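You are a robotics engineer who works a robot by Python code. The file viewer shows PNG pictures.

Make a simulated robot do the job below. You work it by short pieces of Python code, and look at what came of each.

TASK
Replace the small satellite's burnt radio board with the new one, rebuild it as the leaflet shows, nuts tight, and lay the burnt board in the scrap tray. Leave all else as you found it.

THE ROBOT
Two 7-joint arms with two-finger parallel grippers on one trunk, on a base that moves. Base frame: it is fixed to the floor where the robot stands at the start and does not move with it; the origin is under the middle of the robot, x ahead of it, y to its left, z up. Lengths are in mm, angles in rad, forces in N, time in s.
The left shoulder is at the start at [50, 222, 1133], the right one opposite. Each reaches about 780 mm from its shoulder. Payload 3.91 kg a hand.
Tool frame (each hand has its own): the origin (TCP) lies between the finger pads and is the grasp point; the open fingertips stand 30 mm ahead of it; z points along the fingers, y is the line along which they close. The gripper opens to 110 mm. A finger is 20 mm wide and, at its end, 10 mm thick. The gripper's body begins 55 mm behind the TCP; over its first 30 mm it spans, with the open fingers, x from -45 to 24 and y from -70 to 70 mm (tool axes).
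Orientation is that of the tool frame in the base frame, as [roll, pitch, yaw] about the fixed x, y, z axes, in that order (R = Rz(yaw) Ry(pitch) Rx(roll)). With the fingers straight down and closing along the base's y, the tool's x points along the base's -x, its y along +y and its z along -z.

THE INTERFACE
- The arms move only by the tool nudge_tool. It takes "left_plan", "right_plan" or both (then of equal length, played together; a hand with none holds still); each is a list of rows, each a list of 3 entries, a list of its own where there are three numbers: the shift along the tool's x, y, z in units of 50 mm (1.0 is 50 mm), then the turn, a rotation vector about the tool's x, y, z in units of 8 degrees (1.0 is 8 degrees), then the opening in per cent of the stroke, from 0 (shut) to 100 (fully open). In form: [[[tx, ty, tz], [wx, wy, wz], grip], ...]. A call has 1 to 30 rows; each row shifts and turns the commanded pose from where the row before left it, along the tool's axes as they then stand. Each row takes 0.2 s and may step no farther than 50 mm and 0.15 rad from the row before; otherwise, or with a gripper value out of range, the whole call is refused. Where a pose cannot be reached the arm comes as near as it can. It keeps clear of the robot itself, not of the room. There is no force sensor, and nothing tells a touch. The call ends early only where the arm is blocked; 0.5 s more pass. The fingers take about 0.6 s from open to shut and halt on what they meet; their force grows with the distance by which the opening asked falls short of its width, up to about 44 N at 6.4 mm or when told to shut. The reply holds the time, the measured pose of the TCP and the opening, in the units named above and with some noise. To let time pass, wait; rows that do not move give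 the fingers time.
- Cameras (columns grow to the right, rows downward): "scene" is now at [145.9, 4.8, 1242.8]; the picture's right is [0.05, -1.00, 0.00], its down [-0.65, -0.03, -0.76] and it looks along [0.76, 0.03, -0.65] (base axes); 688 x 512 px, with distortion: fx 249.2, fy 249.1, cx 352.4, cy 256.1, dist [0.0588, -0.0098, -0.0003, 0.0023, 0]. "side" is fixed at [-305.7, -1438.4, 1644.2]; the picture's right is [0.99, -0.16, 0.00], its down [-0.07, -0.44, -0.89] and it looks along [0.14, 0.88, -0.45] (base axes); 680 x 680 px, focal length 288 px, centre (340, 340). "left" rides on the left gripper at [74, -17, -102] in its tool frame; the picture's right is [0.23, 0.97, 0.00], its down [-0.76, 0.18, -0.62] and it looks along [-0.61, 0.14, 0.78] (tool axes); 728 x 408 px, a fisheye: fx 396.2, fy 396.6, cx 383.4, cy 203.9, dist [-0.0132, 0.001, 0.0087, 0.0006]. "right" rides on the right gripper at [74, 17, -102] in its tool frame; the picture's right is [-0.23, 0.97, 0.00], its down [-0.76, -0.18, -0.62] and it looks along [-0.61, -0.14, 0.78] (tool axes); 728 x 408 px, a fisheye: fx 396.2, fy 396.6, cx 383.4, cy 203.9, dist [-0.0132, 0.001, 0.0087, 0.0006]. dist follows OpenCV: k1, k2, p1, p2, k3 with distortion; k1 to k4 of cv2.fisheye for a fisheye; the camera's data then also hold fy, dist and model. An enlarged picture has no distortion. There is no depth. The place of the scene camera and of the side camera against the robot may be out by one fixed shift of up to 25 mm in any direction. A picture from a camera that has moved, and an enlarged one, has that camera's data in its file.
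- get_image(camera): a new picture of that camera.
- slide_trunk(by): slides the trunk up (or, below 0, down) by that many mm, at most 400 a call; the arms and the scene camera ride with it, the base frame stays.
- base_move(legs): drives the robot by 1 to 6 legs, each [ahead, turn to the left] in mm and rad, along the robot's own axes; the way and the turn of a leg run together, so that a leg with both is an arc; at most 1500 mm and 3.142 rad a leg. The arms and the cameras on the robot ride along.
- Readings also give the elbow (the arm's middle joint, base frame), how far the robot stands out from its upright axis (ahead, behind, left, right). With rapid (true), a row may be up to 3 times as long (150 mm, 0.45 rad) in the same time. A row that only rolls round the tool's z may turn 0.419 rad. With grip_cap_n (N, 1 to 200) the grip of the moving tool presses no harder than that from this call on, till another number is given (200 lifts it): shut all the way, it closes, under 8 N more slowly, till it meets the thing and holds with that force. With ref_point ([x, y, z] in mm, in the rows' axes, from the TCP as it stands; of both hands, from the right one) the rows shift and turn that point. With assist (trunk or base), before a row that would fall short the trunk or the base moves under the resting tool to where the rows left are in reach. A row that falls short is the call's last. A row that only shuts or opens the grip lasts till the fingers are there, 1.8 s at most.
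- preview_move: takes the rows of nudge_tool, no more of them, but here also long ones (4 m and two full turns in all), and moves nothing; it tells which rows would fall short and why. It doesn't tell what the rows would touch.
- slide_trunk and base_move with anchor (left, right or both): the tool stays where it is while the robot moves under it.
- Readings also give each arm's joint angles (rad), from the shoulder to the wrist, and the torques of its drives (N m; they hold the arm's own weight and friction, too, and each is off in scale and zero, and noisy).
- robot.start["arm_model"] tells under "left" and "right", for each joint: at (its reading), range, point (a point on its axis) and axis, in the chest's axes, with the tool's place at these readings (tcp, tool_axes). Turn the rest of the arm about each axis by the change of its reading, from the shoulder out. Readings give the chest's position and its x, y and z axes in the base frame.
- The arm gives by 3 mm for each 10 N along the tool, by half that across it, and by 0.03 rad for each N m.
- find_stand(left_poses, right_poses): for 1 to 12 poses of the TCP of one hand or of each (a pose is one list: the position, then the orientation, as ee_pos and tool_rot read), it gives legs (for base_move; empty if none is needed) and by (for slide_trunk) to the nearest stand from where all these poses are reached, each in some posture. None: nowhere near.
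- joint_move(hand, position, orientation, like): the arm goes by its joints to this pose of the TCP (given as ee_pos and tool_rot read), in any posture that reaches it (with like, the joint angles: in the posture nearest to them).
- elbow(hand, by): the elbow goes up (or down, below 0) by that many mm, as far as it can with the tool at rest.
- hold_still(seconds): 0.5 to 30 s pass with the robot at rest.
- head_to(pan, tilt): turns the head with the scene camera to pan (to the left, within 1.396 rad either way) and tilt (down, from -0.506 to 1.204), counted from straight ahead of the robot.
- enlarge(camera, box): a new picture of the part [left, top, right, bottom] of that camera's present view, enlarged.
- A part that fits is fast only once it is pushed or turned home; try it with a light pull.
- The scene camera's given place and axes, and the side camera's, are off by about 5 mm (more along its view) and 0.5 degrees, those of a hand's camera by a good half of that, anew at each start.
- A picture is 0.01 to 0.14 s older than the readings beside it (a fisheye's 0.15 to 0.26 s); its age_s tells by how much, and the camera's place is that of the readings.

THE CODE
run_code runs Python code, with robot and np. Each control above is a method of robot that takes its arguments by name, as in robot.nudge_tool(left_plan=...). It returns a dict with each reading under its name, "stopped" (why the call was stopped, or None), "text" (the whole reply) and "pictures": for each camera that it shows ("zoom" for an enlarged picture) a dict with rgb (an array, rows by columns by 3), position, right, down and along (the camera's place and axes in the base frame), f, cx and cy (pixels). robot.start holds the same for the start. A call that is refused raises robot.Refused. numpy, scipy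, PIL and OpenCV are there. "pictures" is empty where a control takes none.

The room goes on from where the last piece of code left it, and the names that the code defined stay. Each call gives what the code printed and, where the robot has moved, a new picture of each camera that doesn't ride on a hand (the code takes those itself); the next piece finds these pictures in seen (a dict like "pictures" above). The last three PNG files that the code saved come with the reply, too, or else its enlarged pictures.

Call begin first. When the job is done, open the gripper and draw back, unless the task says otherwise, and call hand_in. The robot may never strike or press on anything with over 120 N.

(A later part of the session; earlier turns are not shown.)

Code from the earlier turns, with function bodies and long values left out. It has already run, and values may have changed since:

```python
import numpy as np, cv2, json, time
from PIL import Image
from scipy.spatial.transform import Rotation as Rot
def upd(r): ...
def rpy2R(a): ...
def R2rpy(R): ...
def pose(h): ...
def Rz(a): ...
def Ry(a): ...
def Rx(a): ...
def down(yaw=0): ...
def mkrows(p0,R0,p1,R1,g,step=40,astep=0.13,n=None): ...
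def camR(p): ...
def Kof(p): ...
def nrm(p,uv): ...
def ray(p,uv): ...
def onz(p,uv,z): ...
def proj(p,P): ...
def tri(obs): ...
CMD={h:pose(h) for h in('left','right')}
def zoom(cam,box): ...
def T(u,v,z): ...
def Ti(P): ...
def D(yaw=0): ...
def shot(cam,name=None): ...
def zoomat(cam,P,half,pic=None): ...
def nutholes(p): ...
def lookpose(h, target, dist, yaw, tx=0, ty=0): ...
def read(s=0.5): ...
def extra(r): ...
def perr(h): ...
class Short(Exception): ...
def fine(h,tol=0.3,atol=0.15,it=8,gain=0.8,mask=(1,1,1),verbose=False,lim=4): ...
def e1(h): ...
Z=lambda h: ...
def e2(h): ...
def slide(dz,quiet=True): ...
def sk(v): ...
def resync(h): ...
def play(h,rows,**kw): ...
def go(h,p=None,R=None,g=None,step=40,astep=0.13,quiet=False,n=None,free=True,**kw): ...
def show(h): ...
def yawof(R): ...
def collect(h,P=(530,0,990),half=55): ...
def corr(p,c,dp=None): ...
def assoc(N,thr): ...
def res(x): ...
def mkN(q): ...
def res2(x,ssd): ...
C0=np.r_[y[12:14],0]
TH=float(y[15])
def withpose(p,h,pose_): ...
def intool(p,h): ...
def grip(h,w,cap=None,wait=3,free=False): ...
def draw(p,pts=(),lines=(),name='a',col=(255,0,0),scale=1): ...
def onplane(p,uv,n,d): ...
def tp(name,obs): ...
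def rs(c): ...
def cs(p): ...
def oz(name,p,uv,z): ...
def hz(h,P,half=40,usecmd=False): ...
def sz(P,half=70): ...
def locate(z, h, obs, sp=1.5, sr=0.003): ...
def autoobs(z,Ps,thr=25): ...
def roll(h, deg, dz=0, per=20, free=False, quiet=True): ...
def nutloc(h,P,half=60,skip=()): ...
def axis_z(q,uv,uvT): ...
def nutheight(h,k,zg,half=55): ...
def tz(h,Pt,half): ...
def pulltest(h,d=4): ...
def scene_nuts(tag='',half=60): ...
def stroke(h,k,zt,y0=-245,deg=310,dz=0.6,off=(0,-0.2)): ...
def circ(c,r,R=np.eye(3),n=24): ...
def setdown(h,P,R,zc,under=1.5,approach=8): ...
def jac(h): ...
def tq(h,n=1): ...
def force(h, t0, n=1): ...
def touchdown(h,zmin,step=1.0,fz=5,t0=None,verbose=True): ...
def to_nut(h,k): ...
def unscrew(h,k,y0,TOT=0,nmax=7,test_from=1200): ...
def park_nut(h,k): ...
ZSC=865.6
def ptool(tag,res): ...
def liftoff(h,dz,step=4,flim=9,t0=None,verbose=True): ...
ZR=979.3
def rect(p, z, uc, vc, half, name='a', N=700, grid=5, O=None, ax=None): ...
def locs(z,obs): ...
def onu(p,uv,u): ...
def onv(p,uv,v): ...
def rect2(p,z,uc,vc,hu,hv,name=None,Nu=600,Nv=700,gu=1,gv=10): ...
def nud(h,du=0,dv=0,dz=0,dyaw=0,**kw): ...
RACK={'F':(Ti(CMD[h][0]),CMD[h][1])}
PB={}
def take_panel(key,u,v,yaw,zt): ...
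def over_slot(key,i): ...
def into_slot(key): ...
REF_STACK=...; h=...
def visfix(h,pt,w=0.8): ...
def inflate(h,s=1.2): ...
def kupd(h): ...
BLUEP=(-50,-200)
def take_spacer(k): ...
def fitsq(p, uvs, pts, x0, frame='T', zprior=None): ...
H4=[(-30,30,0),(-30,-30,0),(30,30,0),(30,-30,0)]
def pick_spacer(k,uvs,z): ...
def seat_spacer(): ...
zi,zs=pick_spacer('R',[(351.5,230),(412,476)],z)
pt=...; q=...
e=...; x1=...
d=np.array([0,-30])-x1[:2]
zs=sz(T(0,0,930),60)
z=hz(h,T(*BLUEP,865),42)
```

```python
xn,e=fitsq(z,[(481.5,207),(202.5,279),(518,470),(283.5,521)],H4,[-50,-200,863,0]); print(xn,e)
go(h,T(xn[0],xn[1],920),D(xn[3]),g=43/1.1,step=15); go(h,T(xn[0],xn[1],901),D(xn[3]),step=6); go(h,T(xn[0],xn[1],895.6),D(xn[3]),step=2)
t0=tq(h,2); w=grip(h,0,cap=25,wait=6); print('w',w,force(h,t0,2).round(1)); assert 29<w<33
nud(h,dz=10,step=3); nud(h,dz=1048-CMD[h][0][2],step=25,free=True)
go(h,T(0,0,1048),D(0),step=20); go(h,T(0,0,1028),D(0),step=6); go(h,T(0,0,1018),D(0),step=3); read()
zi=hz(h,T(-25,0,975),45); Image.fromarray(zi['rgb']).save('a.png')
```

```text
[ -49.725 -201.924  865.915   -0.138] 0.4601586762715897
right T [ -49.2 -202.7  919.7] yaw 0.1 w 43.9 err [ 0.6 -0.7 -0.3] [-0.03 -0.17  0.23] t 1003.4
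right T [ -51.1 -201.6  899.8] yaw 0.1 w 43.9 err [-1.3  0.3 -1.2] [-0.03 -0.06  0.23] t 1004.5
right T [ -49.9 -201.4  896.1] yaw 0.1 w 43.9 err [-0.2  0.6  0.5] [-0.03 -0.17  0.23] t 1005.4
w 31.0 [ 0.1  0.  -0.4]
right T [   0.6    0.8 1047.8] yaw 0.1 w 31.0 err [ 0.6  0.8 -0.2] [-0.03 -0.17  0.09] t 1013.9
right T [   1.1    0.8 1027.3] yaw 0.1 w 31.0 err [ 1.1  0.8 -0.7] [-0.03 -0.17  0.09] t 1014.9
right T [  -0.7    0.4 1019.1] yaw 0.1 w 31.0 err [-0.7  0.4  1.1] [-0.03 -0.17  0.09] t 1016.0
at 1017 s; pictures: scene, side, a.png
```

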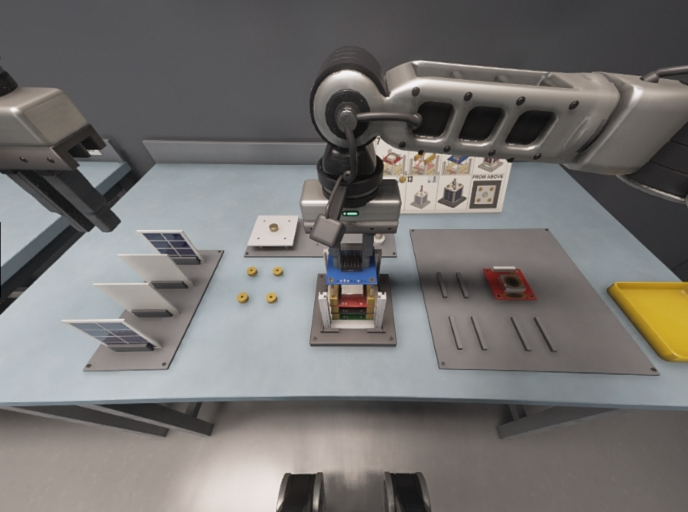

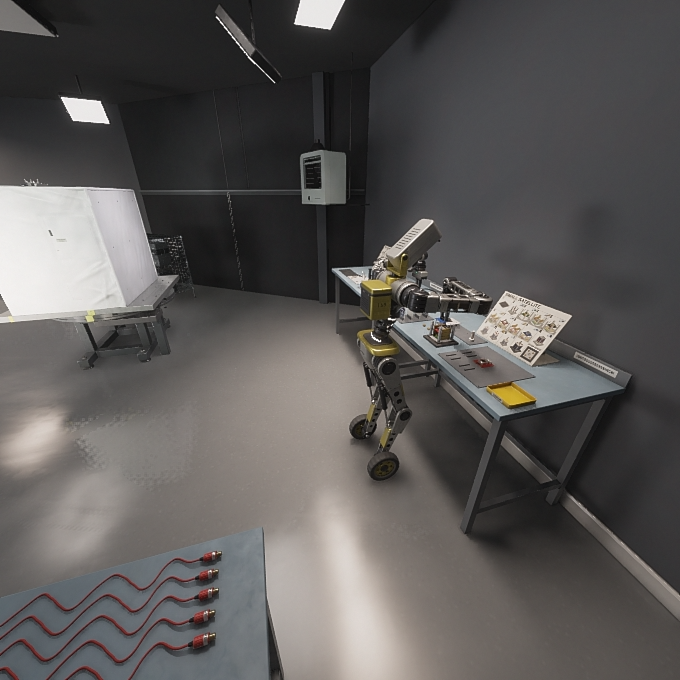

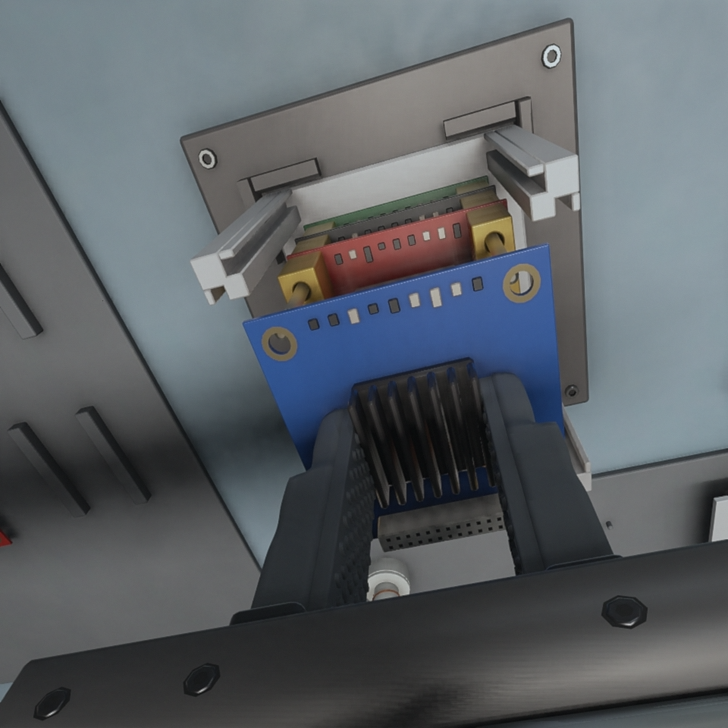

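```python
q,pt,Rt=ptool('n',locate(zi,h,[((207,158),T(-66,-66,ZSC)),((551.5,56),T(-66,66,ZSC)),((572,391),T(66,66,ZSC)),((191,261),T(-50,-50,966.3)),((576,154),T(-50,50,966.3))]))
x1,e=fitsq(q,[(521.5,283),(279,343.5)],H4[:2],[0,0,987,0],zprior=(pt[2]-31.6,0.7)); print(x1,e)
d=-x1[:2]; assert np.linalg.norm(d)<3.5
nud(h,du=d[0]*.9,dv=d[1]*.8,dyaw=-x1[3]*.8); nud(h,dz=-2.5); read(); t0=tq(h,3)
bl=touchdown(h,1003,step=1.5,fz=4,t0=t0); print('blocked',bl)
if not bl:
    bl=touchdown(h,980,step=5,fz=5,t0=t0); print(bl)
    if not bl: bl=touchdown(h,968,step=1.2,fz=6,t0=t0); print(bl)
zs=sz(T(0,0,935),60); Image.fromarray(zs['rgb']).save('b.png')
```

```text
n vis [  -0.74    0.35 1019.32] cmd [  -0.11    0.06 1018.28] rot [ 0.31 -0.34  0.02] res 1.7
[ -0.778   1.293 988.038   0.17 ] 0.3178934920528036
   z 1014.3 meas 1014.3 F [-0.  -0.4  0.5]
   z 1012.8 meas 1012.0 F [-0.3 -0.2  0.5]
   z 1011.3 meas 1011.8 F [-0.   0.3  0.9]
   z 1009.8 meas 1008.4 F [-0.1  0.   1.1]
   z 1008.3 meas 1008.8 F [-0.1 -0.1  0.3]
   z 1006.8 meas 1007.2 F [-0.1  0.1  0.2]
   z 1005.3 meas 1005.5 F [-0.1 -0.6  1.2]
   z 1003.8 meas 1004.1 F [-0.2 -0.4  0.5]
blocked False
   z 998.8 meas 998.3 F [-0.3 -0.5  1. ]
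   z 993.8 meas 994.6 F [-0.2  0.8  0.9]
   z 988.8 meas 988.7 F [0.1 0.4 0.7]
   z 983.8 meas 981.9 F [-0.   0.1  0.5]
False
   z 982.6 meas 981.8 F [-0.2 -0.3  0.8]
   z 981.4 meas 981.6 F [ 0.1 -0.4  0.1]
   z 980.2 meas 979.5 F [ 0.  -0.6  0.7]
   z 979.0 meas 977.9 F [-0.2  0.9  1.4]
   z 977.8 meas 976.5 F [-0.1  0.5  0.6]
   z 976.6 meas 976.2 F [0.1 0.2 0.9]
   z 975.4 meas 975.6 F [0.2 0.3 1.4]
   z 974.2 meas 975.6 F [-0.2 -0.5  3.3]
   z 973.0 meas 975.5 F [-0.4 -1.2  7.8]
True
at 1029 s; pictures: scene, side, b.png
```

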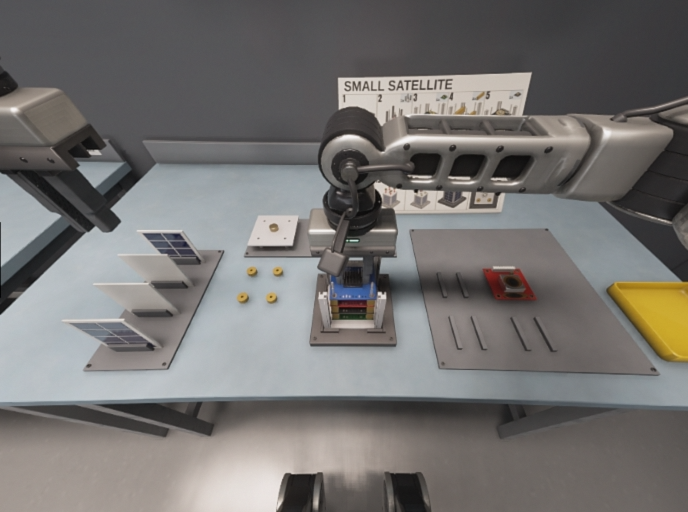

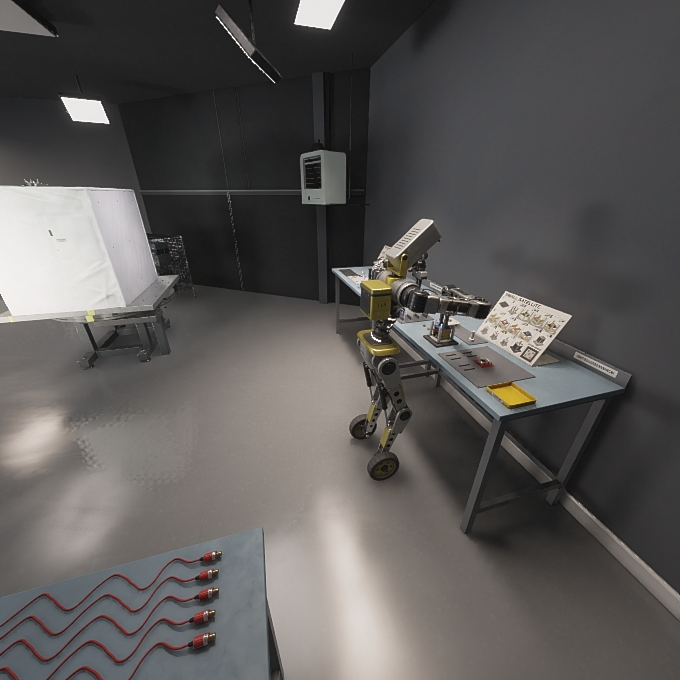

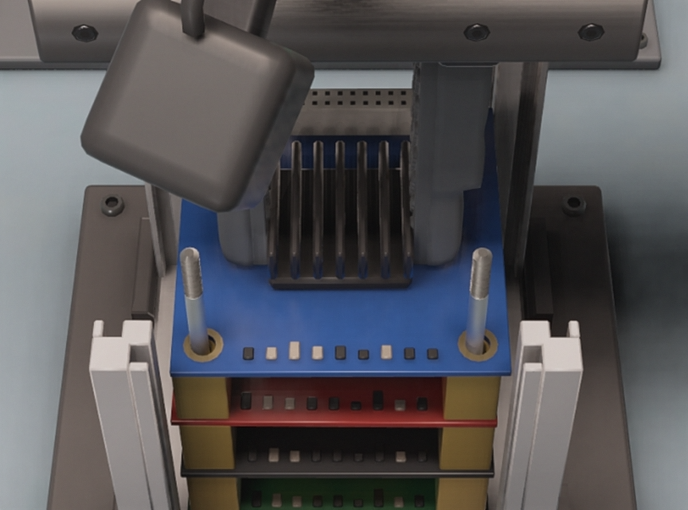

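```python
nud(h,dz=3.6); nud(h,dv=1.0); nud(h,dz=-1.6); read(); grip(h,43); nud(h,dz=15,step=4); nud(h,dz=1060-CMD[h][0][2],step=15,free=True)
go(h,T(-20,-320,1100),D(0))
zs=sz(T(0,0,925),75); Image.fromarray(np.vstack([zs['rgb'],REF_STACK['rgb']])).save('b.png')
h='left'; inflate(h,1.0)
def over_rack(key):
    p,R=RACK[key]; go(h,T(p[0],p[1],1060),D(-90),g=16/1.1,quiet=True); go(h,T(p[0],p[1],1020),D(-90)); go(h,T(p[0],p[1],995),D(-90),step=8); read()
    z=hz(h,T(p[0],372,940),40); Image.fromarray(z['rgb']).save('a.png'); return z
z=over_rack('R')
```

```text
right T [ -20.9 -317.9 1100.9] yaw 0.1 w 42.9 err [-0.9  2.1  0.9] [ 0.21 -0.11  0.15] t 1036.9
left T [ 113.8  365.2 1018.8] yaw -90.3 w 15.7 err [ 2.2  0.1 -1.2] [-0.17 -0.03 -0.28] t 1040.6
left T [109.4 363.4 994.6] yaw -90.3 w 15.7 err [-2.2 -1.7 -0.4] [-0.17  0.09 -0.28] t 1042.0
at 1042 s; pictures: scene, side, b.png, a.png
```

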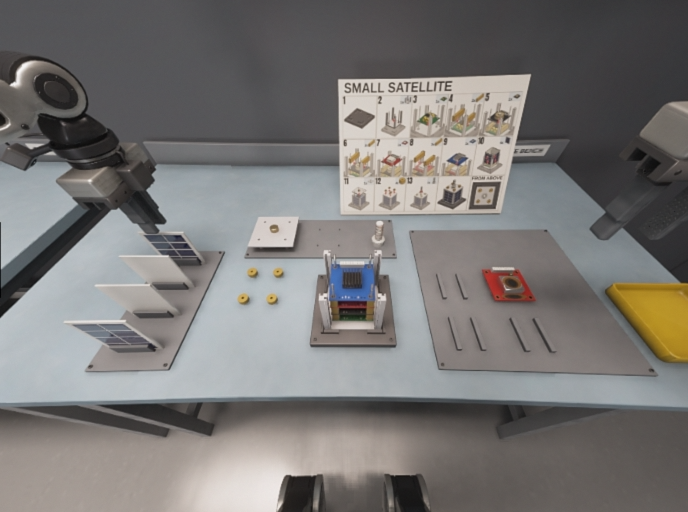

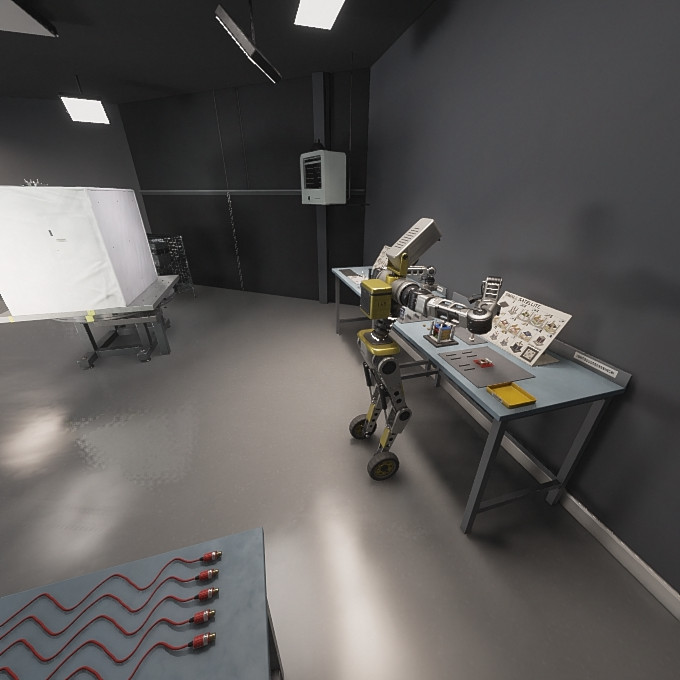

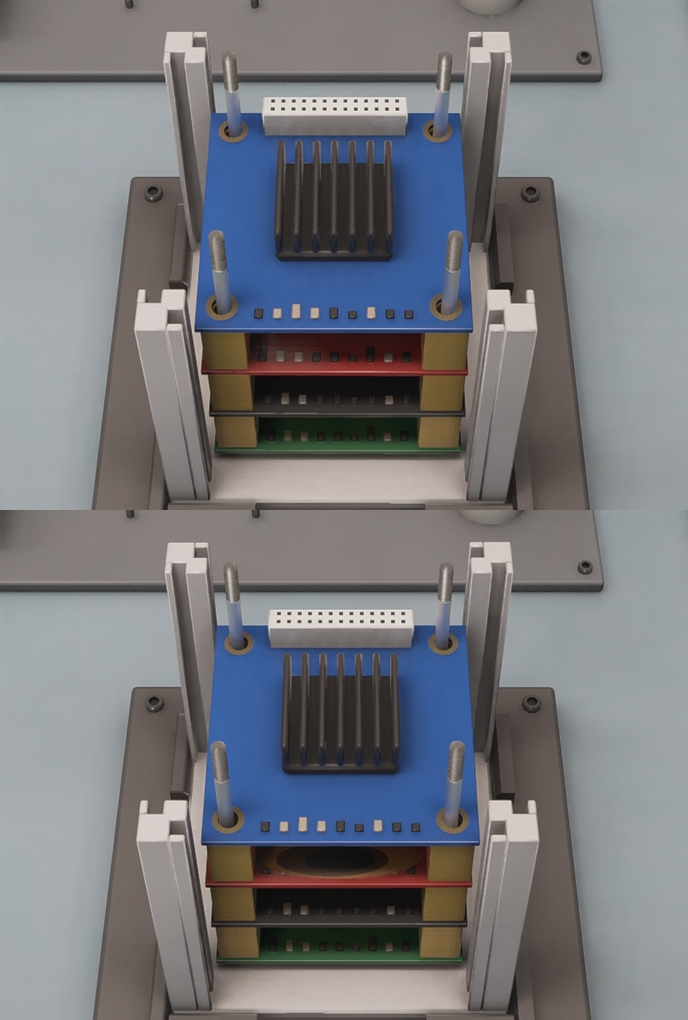

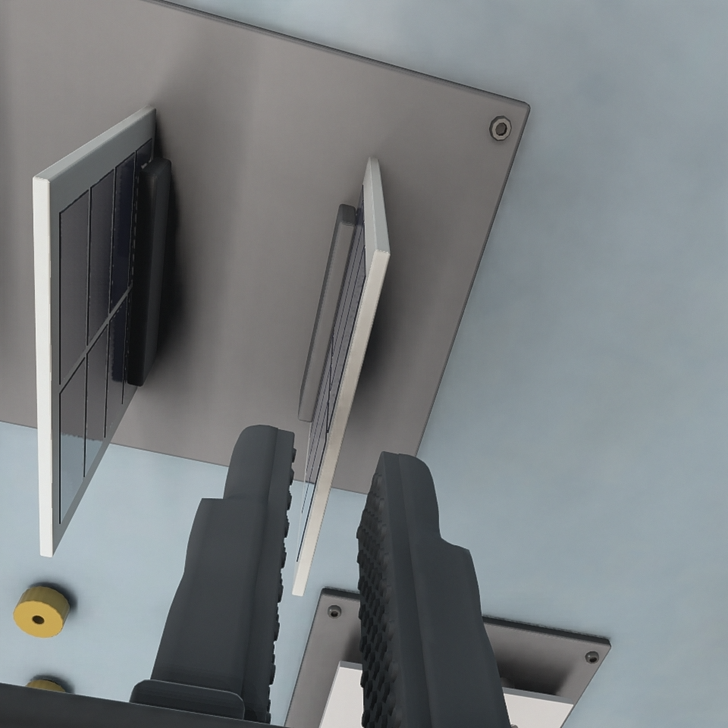

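```python
def from_rack(key,z,near,far):
    x,e=fitsq(z,[near,far],[(0,41.4,0),(0,-41.4,0)],[RACK[key][0][0],365,950.7,0],zprior=(950.7,0.7)); print(x,e)
    assert abs(x[0]-RACK[key][0][0])<3.5 and abs(x[1]-365)<4
    p=RACK[key][0]; u=(x[0]+p[0])/2
    go(h,T(u,x[1],p[2]+6),D(-90),step=6,quiet=True); go(h,T(u,x[1],p[2]+0.5),D(-90),step=2); t0=tq(h,2)
    w=grip(h,0,cap=30,wait=4); print('w',w,force(h,t0,2).round(1)); assert 0.8<w<3.5
    PB[key]=p[2]+0.5-854.3
    assert liftoff(h,30,step=10,t0=t0,verbose=False)
    nud(h,dz=1115-CMD[h][0][2],step=25,free=True)
SEAT={'R':(0,-46,0),'L':(0,46,0),'F':(-46,0,-90),'B':(46,0,-90)}
def over_groove(key):
    u,v,yaw=SEAT[key]; zt=966.3+PB[key]
    go(h,T(u,v,1115),D(yaw),step=25,quiet=True); go(h,T(u,v,zt+12),D(yaw),step=6,quiet=True); go(h,T(u,v,zt+4),D(yaw),step=2); read()
def look_groove(key,gap):
    u,v,yaw=SEAT[key]
    cu,cv=(-42,v) if yaw==0 else (u,42)
    zz=hz(h,T(cu,cv,967),14)
    a=rect(zz,966.3,cu,cv,9,'tmp',N=450,grid=1); b=rect(zz,966.3+gap,cu,cv,9,'tmp',N=450,grid=1)
    zw=hz(h,T(u*.7,v*.7,960),48); Image.fromarray(zw['rgb']).save('b.png')
    Image.fromarray(np.hstack([a,b])).save('a.png')
    zs=sz(T(u,v,970),45); Image.fromarray(zs['rgb']).save('c.png')
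    return zz,zw,zs
from_rack('R',z,(379.5,251),(299,595)); over_groove('R'); zz,zw,zs=look_groove('R',4)
```

```text
[109.166 366.452 951.314   0.84 ] 0.6143002660855927
left T [109.3 366.9 968.6] yaw -90.2 w 15.7 err [-1.1  0.5  1.3] [-0.17 -0.03 -0.16] t 1044.6
w 2.1 [ 3.3 -0.2 -0.4]
left T [   0.1  -46.8 1083.8] yaw -0.3 w 2.1 err [ 0.1 -0.8  0.5] [-0.15  0.11 -0.25] t 1059.2
at 1060 s; pictures: scene, side, b.png, a.png, c.png
```

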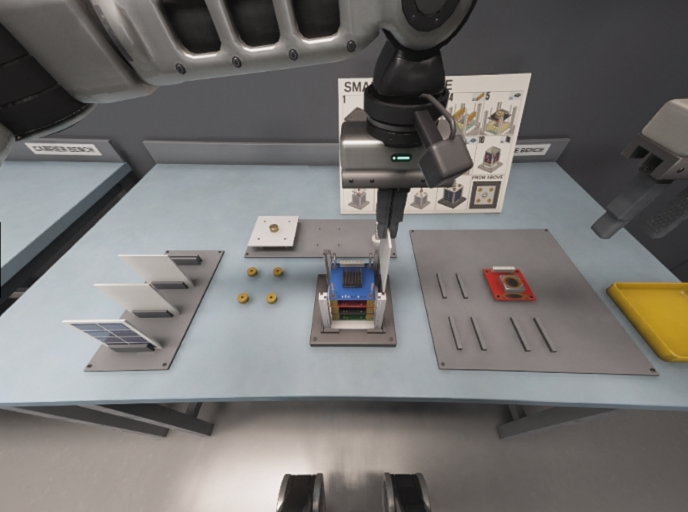

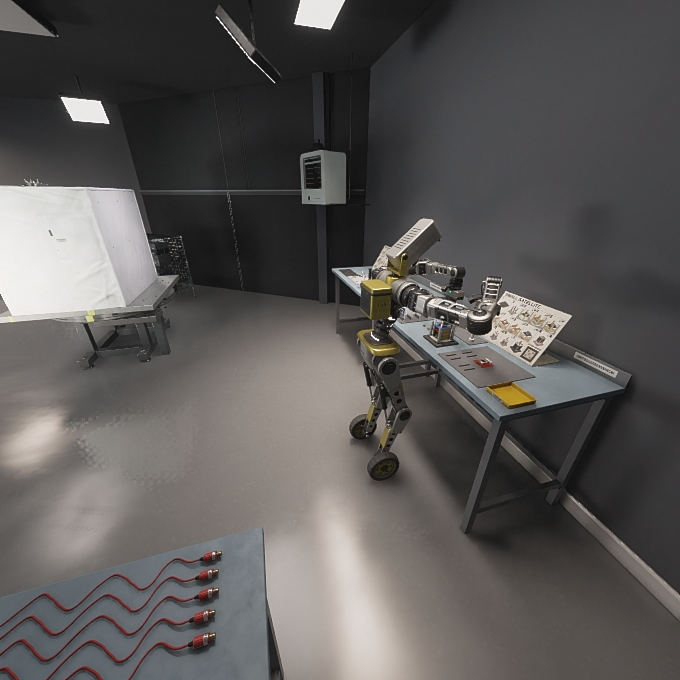

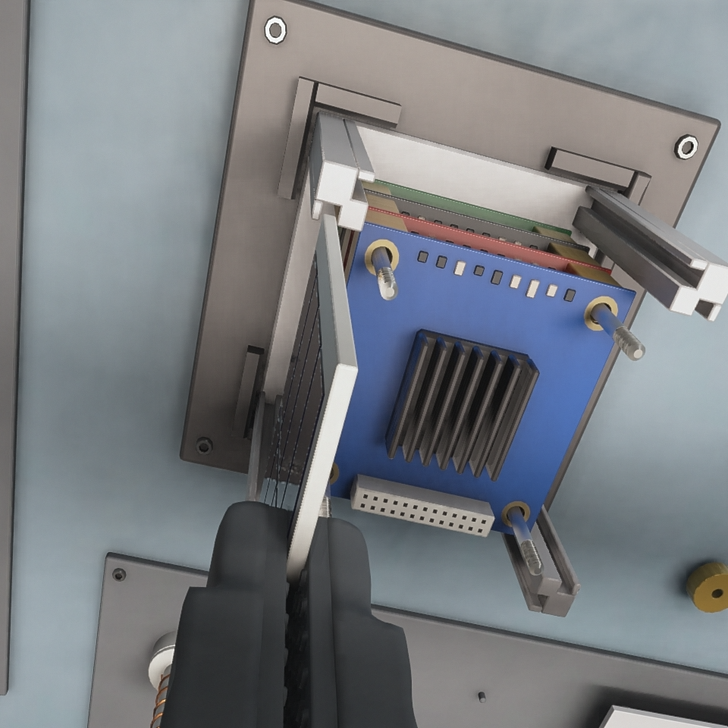

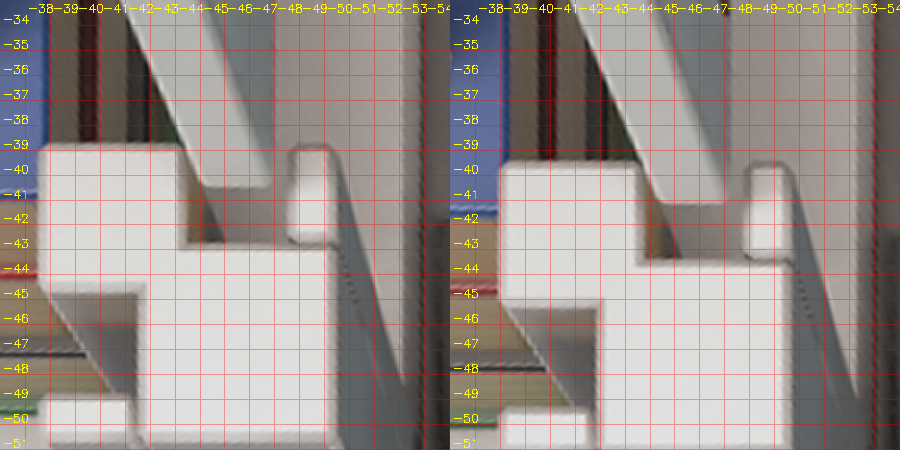

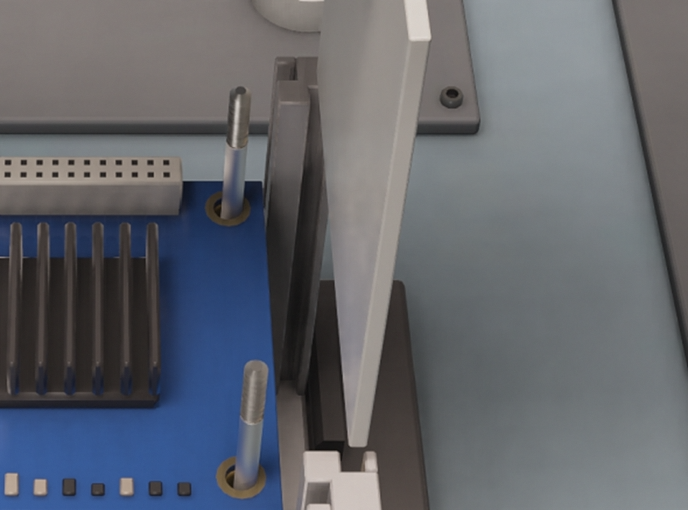

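```python
q,pt,Rt=ptool('p',locate(zw,h,[((275,29.5),T(-66,-66,ZSC)),((686.5,146.5),T(-66,66,ZSC)),((204,445),T(66,-66,ZSC)),((388,293),T(-30,-30,ZR)),((638,353),T(-30,30,ZR)),((535,570),T(30,30,ZR)),((322,160),T(-50,-50,966.3)),((566,617),T(50,50,966.3))]))
zm=hz(h,T(0,-46,968),26)
def strip(p,z,key,name=None,hw=6):
    # long axis of the panel runs across the picture
    u,v,yaw=SEAT[key]; L=np.linspace(-55,55,880); W=np.linspace(hw,-hw,hw*50)
    Wg,Lg=np.meshgrid(W,L,indexing='ij')
    Uu,Vv=(Lg,v+Wg) if yaw==0 else (u+Wg,-Lg)
    P=np.stack([Uu,Vv,np.full_like(Uu,z)],-1).reshape(-1,3)@Rz(TH).T+C0
    uv=proj(p,P).reshape(*Uu.shape,2).astype(np.float32); im=cv2.remap(p['rgb'],uv[...,0],uv[...,1],cv2.INTER_CUBIC); ov=im.copy()
    c=v if yaw==0 else u
    for t in range(-hw+1,hw):
        y=int(round((hw-t)*(len(W)-1)/(2*hw))); cv2.line(ov,(0,y),(880,y),(255,0,0),1); cv2.putText(ov,'%g'%(c+t),(2,y-2),0,.4,(255,255,0),1); cv2.putText(im,'%g'%(c+t),(2,y-2),0,.4,(255,255,0),1)
    for t in (-42,-38,0,38,42):
        x=int(round((t+55)*879/110)); cv2.line(ov,(x,0),(x,len(W)),(255,0,0),1)
    return cv2.addWeighted(im,.65,ov,.35,0)
def samepose(p,q):
    r=dict(p)
    for k in('position','right','down','along'): r[k]=q[k]
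    return r
print(np.rad2deg(Rot.from_matrix(camR(zm).T@camR(zw)).magnitude()), zm['position']-zw['position'])
```

```text
p vis [  -0.93  -46.08 1083.53] cmd [   0.04  -46.15 1083.47] rot [-0.03 -0.13 -0.35] res 2.0
0.0 [0. 0. 0.]
at 1060 s; pictures: 1527_zoom.png
```

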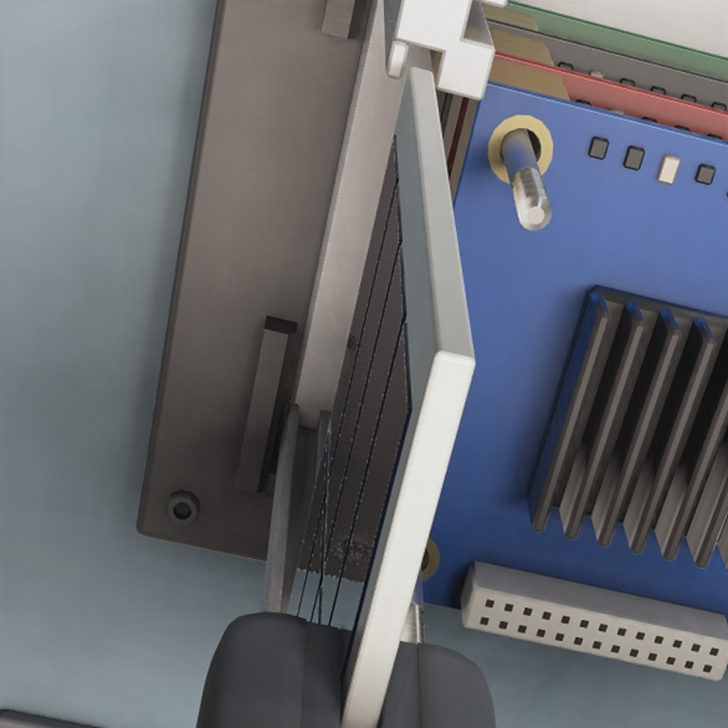

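```python
zmq=samepose(zm,q)
Image.fromarray(np.vstack([strip(zmq,966.3,'R'),strip(zmq,970.3,'R')])).save('a.png')
```

```text
at 1060 s; pictures: a.png
```

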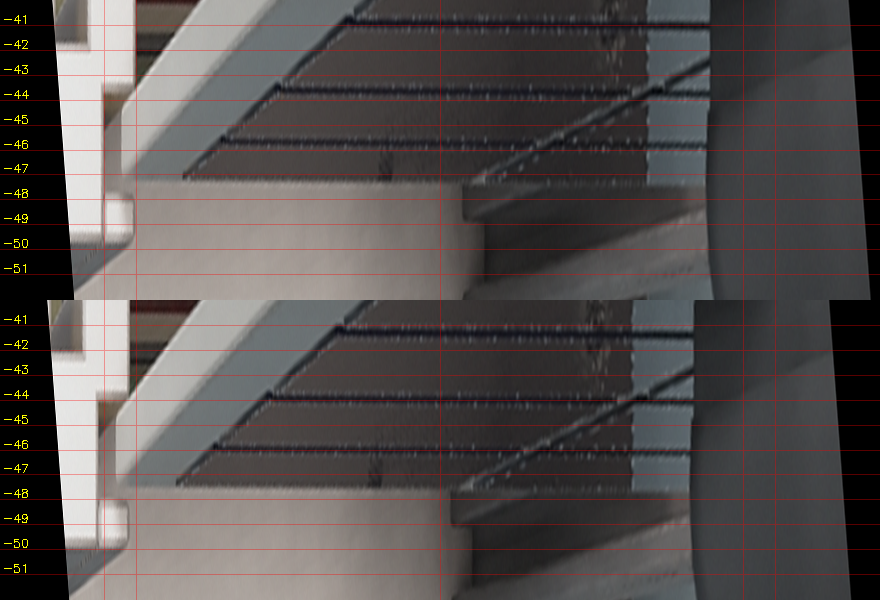

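```python
def look2(key,gap):
    u,v,yaw=SEAT[key]
    cu,cv=(-42,v) if yaw==0 else (u,42)
    zz=hz(h,T(cu,cv,967),14)
    a=rect(zz,966.3,cu,cv,8.8,'tmp',N=440,grid=1); b=rect(zz,966.3+gap,cu,cv,8.8,'tmp',N=440,grid=1)
    zm=hz(h,T(u-(5 if yaw==0 else 0),v+(5 if yaw else 0),968),30)
    Image.fromarray(np.vstack([np.hstack([a,b]),strip(zm,966.3+gap,key)])).save('a.png'); return zz,zm
nud(h,du=-1.05,dv=0.3,dyaw=0.28,dz=-2); read(); look2('R',2); show(h)
```

```text
left T [   0.8  -46.7 1081.7] yaw 0.1 w 2.1 err [ 1.8 -0.8  0.2] [-0.2   0.11 -0.14] t 1060.7
at 1061 s; pictures: scene, side, tmp.png, a.png
```

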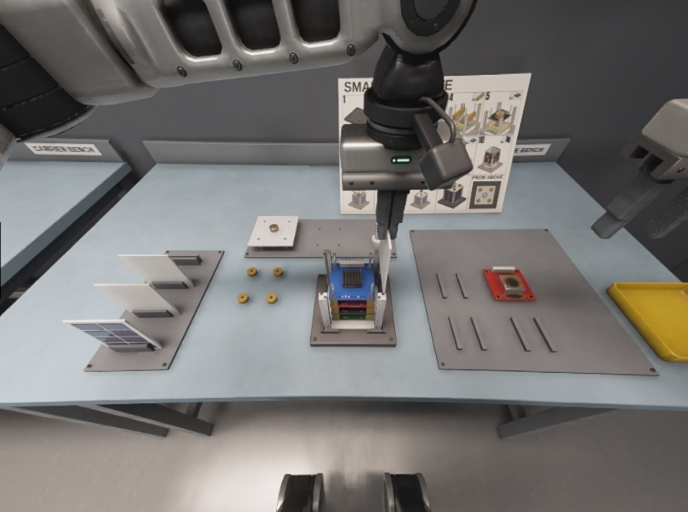

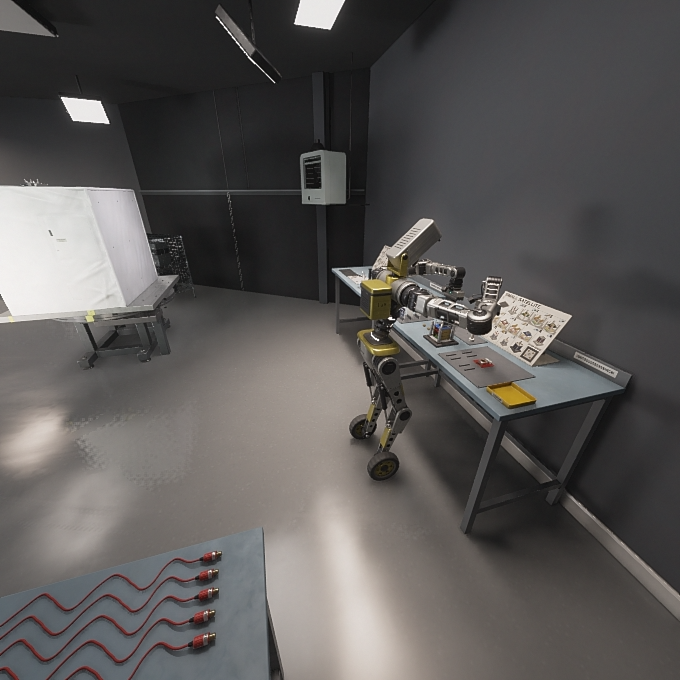

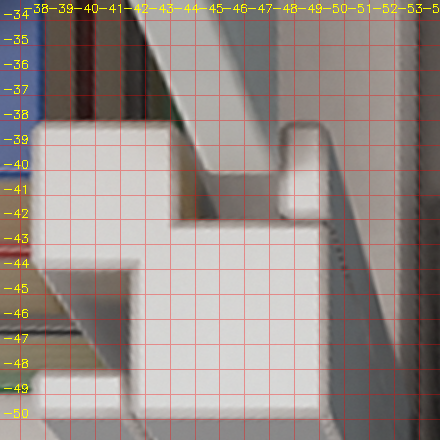

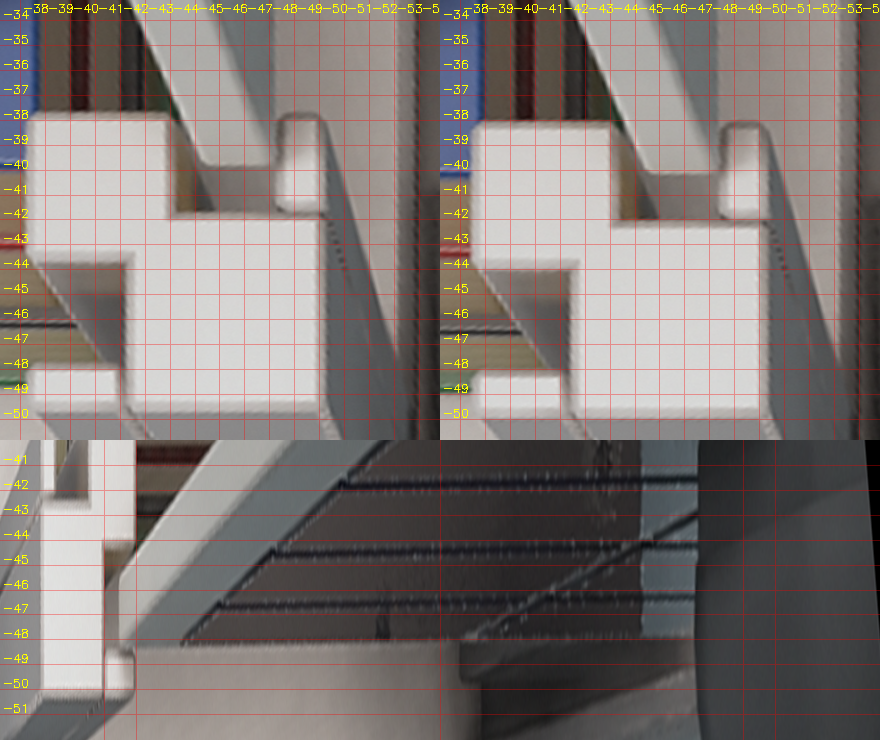

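```python
def rimg(p,z,uc,vc,half,N):
    s=np.linspace(half,-half,N); Uu,Vv=np.meshgrid(uc+s,vc+s,indexing='ij')
    P=np.stack([Uu,Vv,np.full_like(Uu,z)],-1).reshape(-1,3)@Rz(TH).T+C0
    uv=proj(p,P).reshape(N,N,2).astype(np.float32); return cv2.remap(p['rgb'],uv[...,0],uv[...,1],cv2.INTER_CUBIC)
class Track:
    # follows a fixed feature (centre c, height z) in the hand picture; gives the tool's shift since the reference
    def __init__(s,h,c,z,half=5,view=14):
        s.h=h;s.c=c;s.z=z;s.half=half; s.p0,s.R0=CMD[h][0].copy(),CMD[h][1].copy()
        pic=withpose(shot(h),h,(s.p0,s.R0)); uv=proj(pic,T(*c,z))[0]; r=view/np.linalg.norm(T(*c,z)-pic['position'])*pic['f']*1.4
        s.box=[uv[0]-r,max(uv[1]-r,0),uv[0]+r,max(uv[1]-r,0)+2*r]; s.ref=s.grab(half)
    def grab(s,half):
        z=withpose(zoom(s.h,s.box),s.h,(np.r_[s.p0[:2],CMD[s.h][0][2]],s.R0)); s.last=z
        im=rimg(z,s.z,s.c[0],s.c[1],half,int(round(half*40))+1).astype(np.float32).mean(2)
        return cv2.GaussianBlur(im,(0,0),1.5)
    def shift(s):
        im=s.grab(s.half+4); m=cv2.matchTemplate(im,s.ref,cv2.TM_CCOEFF_NORMED); _,sc,_,(x,y)=cv2.minMaxLoc(m)
        return np.array([(y-80)/20,(x-80)/20]),sc   # tool shift in u,v
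def servo_in(h,trk,e0,zc,tol=(0.3,0.3),depth=3.5,nmax=30,flim=3.0,gain=0.7):
    # e0: offset of the part from its target at the reference; zc: commanded z of first touch
    t0=tq(h,3)
    for i in range(nmax):
        z=CMD[h][0][2]
        if z<zc-depth: return True
        if z>zc-1.6:
            sft,sc=trk.shift(); e=np.array(e0)+sft
        else: e=np.zeros(2); sc=1
        ok=abs(e[0])<tol[0] and abs(e[1])<tol[1]
        if sc<0.6: print('lost',sc); return False
        d=-np.clip(e*gain,-1,1)*(0.5 if ok else 1)
        dz=-0.7 if (ok or z>zc+1.3) else 0
        nud(h,du=d[0],dv=d[1],dz=dz); read(); F=force(h,t0)
        print('  z-zc %.1f e'%(z-zc),e.round(2),'sc %.2f'%sc,'-> dz',dz,'F',F.round(1))
        if F[2]>flim:
            nud(h,dz=1.6); read(); print('   touch, back off')
    return False
trk=Track(h,(-46.5,-44),966.3,half=4.5)
print(trk.shift())
ok=servo_in(h,trk,(1.0,-0.74),966.3+PB['R']); print(ok)
_=look2('R',0)
```

```text
(array([0., 0.]), 0.9996870756149292)
  z-zc 2.1 e [ 1.05 -0.69] sc 1.00 -> dz -0.7 F [-0.1 -0.   0.5]
  z-zc 1.4 e [0.   0.16] sc 1.00 -> dz -0.7 F [0.1 0.1 0.1]
  z-zc 0.7 e [-0.2   0.01] sc 1.00 -> dz -0.7 F [0.1 0.1 0.3]
  z-zc 0.0 e [-0.05  0.06] sc 1.00 -> dz -0.7 F [-0.  -0.1 -0.2]
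  z-zc -0.7 e [-0.15  0.01] sc 0.99 -> dz -0.7 F [ 0.5 -0.2  0.5]
  z-zc -1.4 e [-0.95 -0.54] sc 0.96 -> dz 0 F [0.3 0.  0.2]
  z-zc -1.4 e [-0.1  -0.49] sc 0.99 -> dz 0 F [-0.  -0.4  0.8]
  z-zc -1.4 e [0.05 0.46] sc 0.99 -> dz 0 F [ 0.  -0.1 -0.2]
  z-zc -1.4 e [-0.15 -0.64] sc 0.99 -> dz 0 F [-0.1  0.  -0.3]
  z-zc -1.4 e [-0.1  -0.59] sc 1.00 -> dz 0 F [ 0.5 -1.5  0.1]
  z-zc -1.4 e [-0.05  0.16] sc 0.99 -> dz -0.7 F [ 0.2 -1.8  0.5]
  z-zc -2.1 e [0. 0.] sc 1.00 -> dz -0.7 F [ 0.  -2.5  0.5]
  z-zc -2.8 e [0. 0.] sc 1.00 -> dz -0.7 F [ 0.3 -1.6  0.3]
  z-zc -3.5 e [0. 0.] sc 1.00 -> dz -0.7 F [ 0.1 -1.8  0.2]
True
at 1075 s; pictures: scene, side, tmp.png, a.png
```

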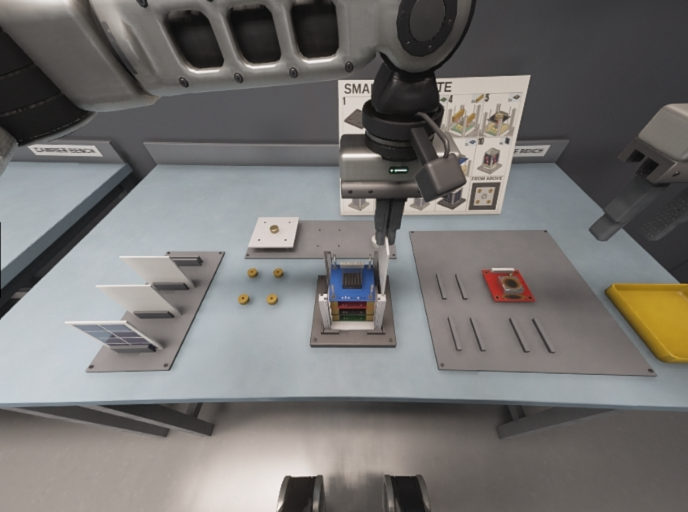

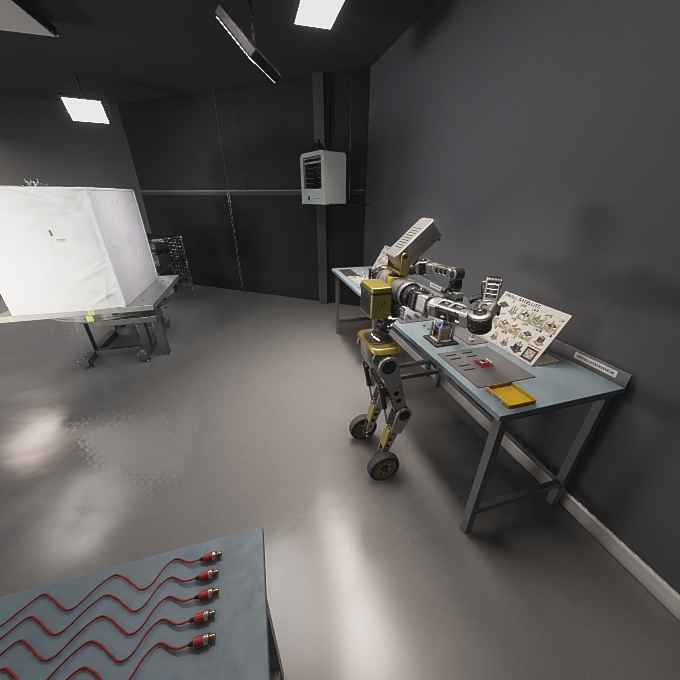

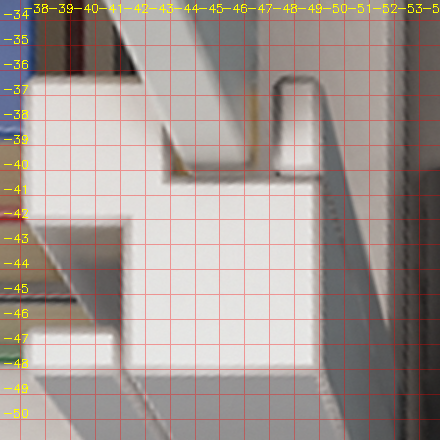

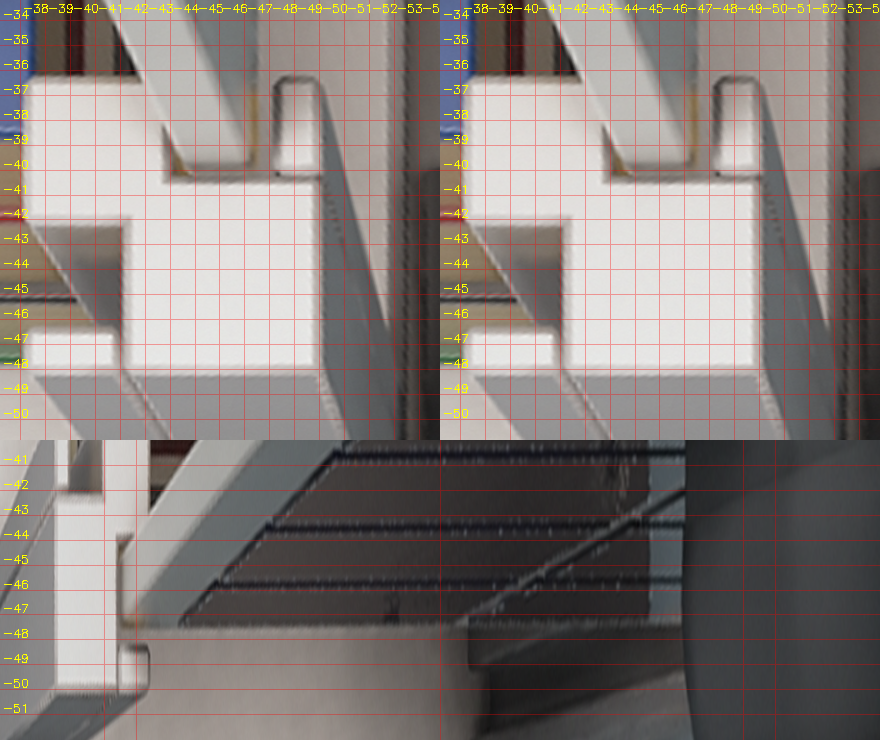

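```python
def slide_down(h,zend,t0,step=7,flim=6,final=6):
    # down to zend+3 in big steps, giving way to side forces, then find the seat
    while CMD[h][0][2]>zend+3.01:
        F=force(h,t0); d=np.clip(F[:2]*0.12,-0.5,0.5)*(np.abs(F[:2])>1.2)
        nud(h,du=d[0],dv=d[1],dz=-min(step,CMD[h][0][2]-zend-3),step=2.5); F=force(h,t0)
        print('   z %.1f meas %.1f F'%(CMD[h][0][2],pose(h)[0][2]),F.round(1))
        if F[2]>flim: print('blocked early'); return False
    return touchdown(h,zend-6,step=1.2,fz=final,t0=t0)
t0=tq(h,3); nud(h,dv=-0.5); read(); t0b=tq(h,3); J,_=jac(h); print(force(h,t0).round(1))
ok=slide_down(h,869.9+PB['R'],t0b); print(ok,869.9+PB['R'])
zs=sz(T(0,-30,950),60); Image.fromarray(zs['rgb']).save('a.png')
```

```text
[-0.  -0.1 -0.5]
   z 1068.2 meas 1068.5 F [-0.  -0.5  1.5]
   z 1061.2 meas 1062.2 F [-0.2 -1.   0.8]
   z 1054.2 meas 1054.1 F [-0.  -0.1  1. ]
   z 1047.2 meas 1048.0 F [ 0.5 -0.6  1. ]
   z 1040.2 meas 1040.3 F [ 0.2 -1.7  1.2]
   z 1033.2 meas 1034.4 F [ 0.  -0.8  2. ]
   z 1026.2 meas 1026.3 F [-0.1  1.5  1.5]
   z 1019.2 meas 1019.2 F [ 0.7 -1.4  0.8]
   z 1012.2 meas 1012.2 F [ 0.  -0.3  1.7]
   z 1005.2 meas 1005.8 F [ 0.4 -0.1  1.3]
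   z 998.2 meas 998.7 F [ 0.6 -0.4  1.1]
   z 991.2 meas 991.7 F [ 0.8 -1.   2.2]
   z 985.9 meas 987.9 F [ 0.3 -1.   1.5]
   z 984.7 meas 985.2 F [ 0.4 -1.1  1.7]
   z 983.5 meas 983.9 F [ 0.3 -1.   1.8]
   z 982.3 meas 983.9 F [ 0.5 -1.   1.7]
   z 981.1 meas 983.1 F [ 0.3 -0.8  1.9]
   z 979.9 meas 982.6 F [ 0.6 -1.2  1.5]
   z 978.7 meas 982.5 F [-0.1 -0.3  5.8]
   z 977.5 meas 982.4 F [0.3 0.1 7.6]
True 982.943698975434
at 1094 s; pictures: scene, side, a.png
```

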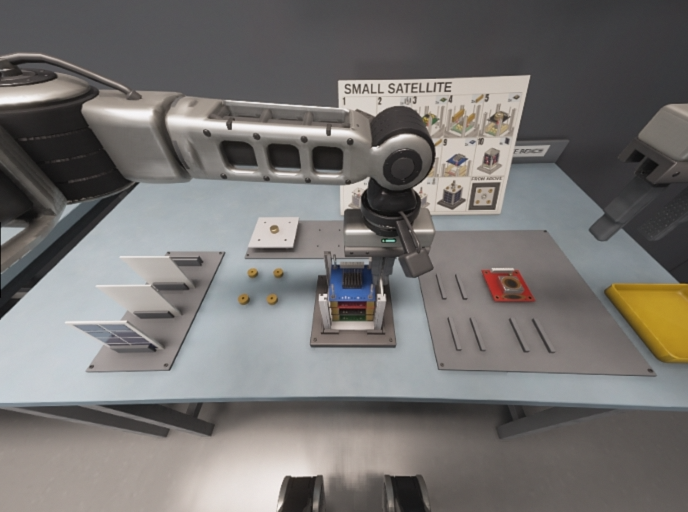

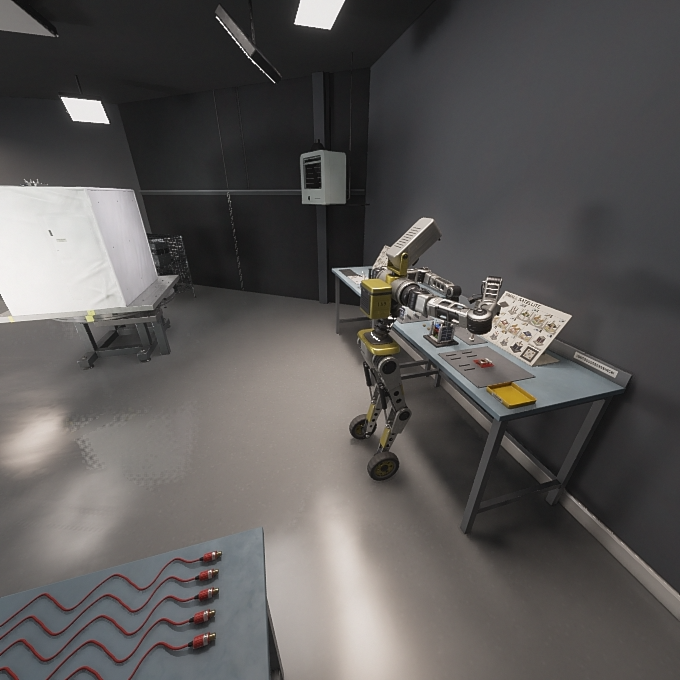

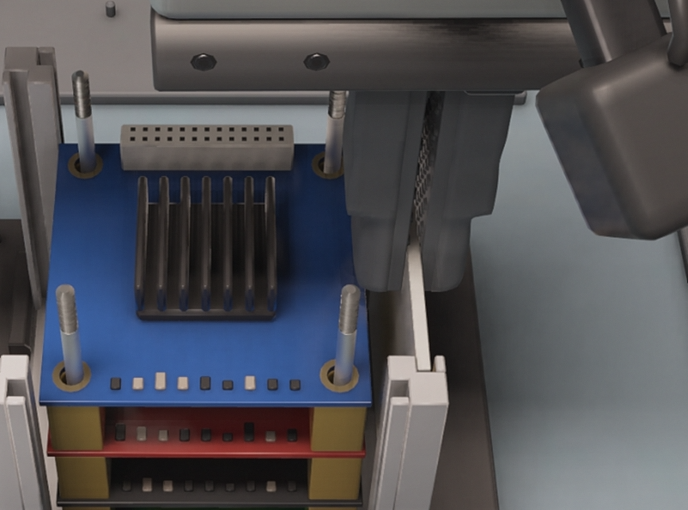

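```python
def release_panel():
    nud(h,dz=2.4); grip(h,13); nud(h,dz=25,step=6); nud(h,dz=1060-CMD[h][0][2],step=20,free=True)
def fetch(key):
    p,R=RACK[key]; go(h,T(p[0],p[1],1060),D(-90),g=16/1.1,quiet=True); go(h,T(p[0],p[1],1020),D(-90),quiet=True); go(h,T(p[0],p[1],990),D(-90),step=8,quiet=True)
    go(h,T(p[0],p[1],p[2]+6),D(-90),step=6,quiet=True); t0=tq(h,2); go(h,T(p[0],p[1],p[2]+0.5),D(-90),step=2); F=force(h,t0); assert F[2]<4
    w=grip(h,0,cap=30,wait=4); print('w',w,force(h,t0,2).round(1)); assert 0.8<w<3.5
    PB[key]=p[2]+0.5-854.3
    assert liftoff(h,30,step=10,t0=t0,verbose=False)
    nud(h,dz=1115-CMD[h][0][2],step=25,free=True)
def rect(p,z,uc,vc,half,name='a',N=700,grid=5):
    im=rimg(p,z,uc,vc,half,N); ov=im.copy(); k=(N-1)/(2*half); tx=[]
    for t in np.arange(np.ceil((uc-half)/grid)*grid,uc+half,grid):
        y=int(round((uc+half-t)*k)); cv2.line(ov,(0,y),(N,y),(255,0,0),1); tx.append(('%g'%t,(2,y-2)))
    for t in np.arange(np.ceil((vc-half)/grid)*grid,vc+half,grid):
        x=int(round((vc+half-t)*k)); cv2.line(ov,(x,0),(x,N),(255,0,0),1)
        if grid>1 or t%2==0: tx.append(('%g'%t,(x+2,12)))
    im=cv2.addWeighted(im,.7,ov,.3,0)
    for s,xy in tx: cv2.putText(im,s,xy,0,0.4,(255,255,0),1)
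    if name!='tmp': Image.fromarray(im).save(name+'.png')
    return im
release_panel(); fetch('L'); over_groove('L'); nud(h,dz=-1.5); read(); zz,zm=look2('L',2.5); zw=hz(h,T(-10,25,960),48); Image.fromarray(zw['rgb']).save('b.png')
```

```text
left T [ 49.7 365.5 968.2] yaw -89.8 w 16.0 err [ 0.1  0.5 -0.3] [ 0.06 -0.21  0.18] t 1105.2
w 1.8 [ 0.1 -0.2  0.3]
left T [  -0.1   46.  1083.6] yaw -0.1 w 1.8 err [-0.1 -0.  -0.9] [-0.15 -0.17 -0.14] t 1117.2
at 1119 s; pictures: scene, side, a.png, b.png
```

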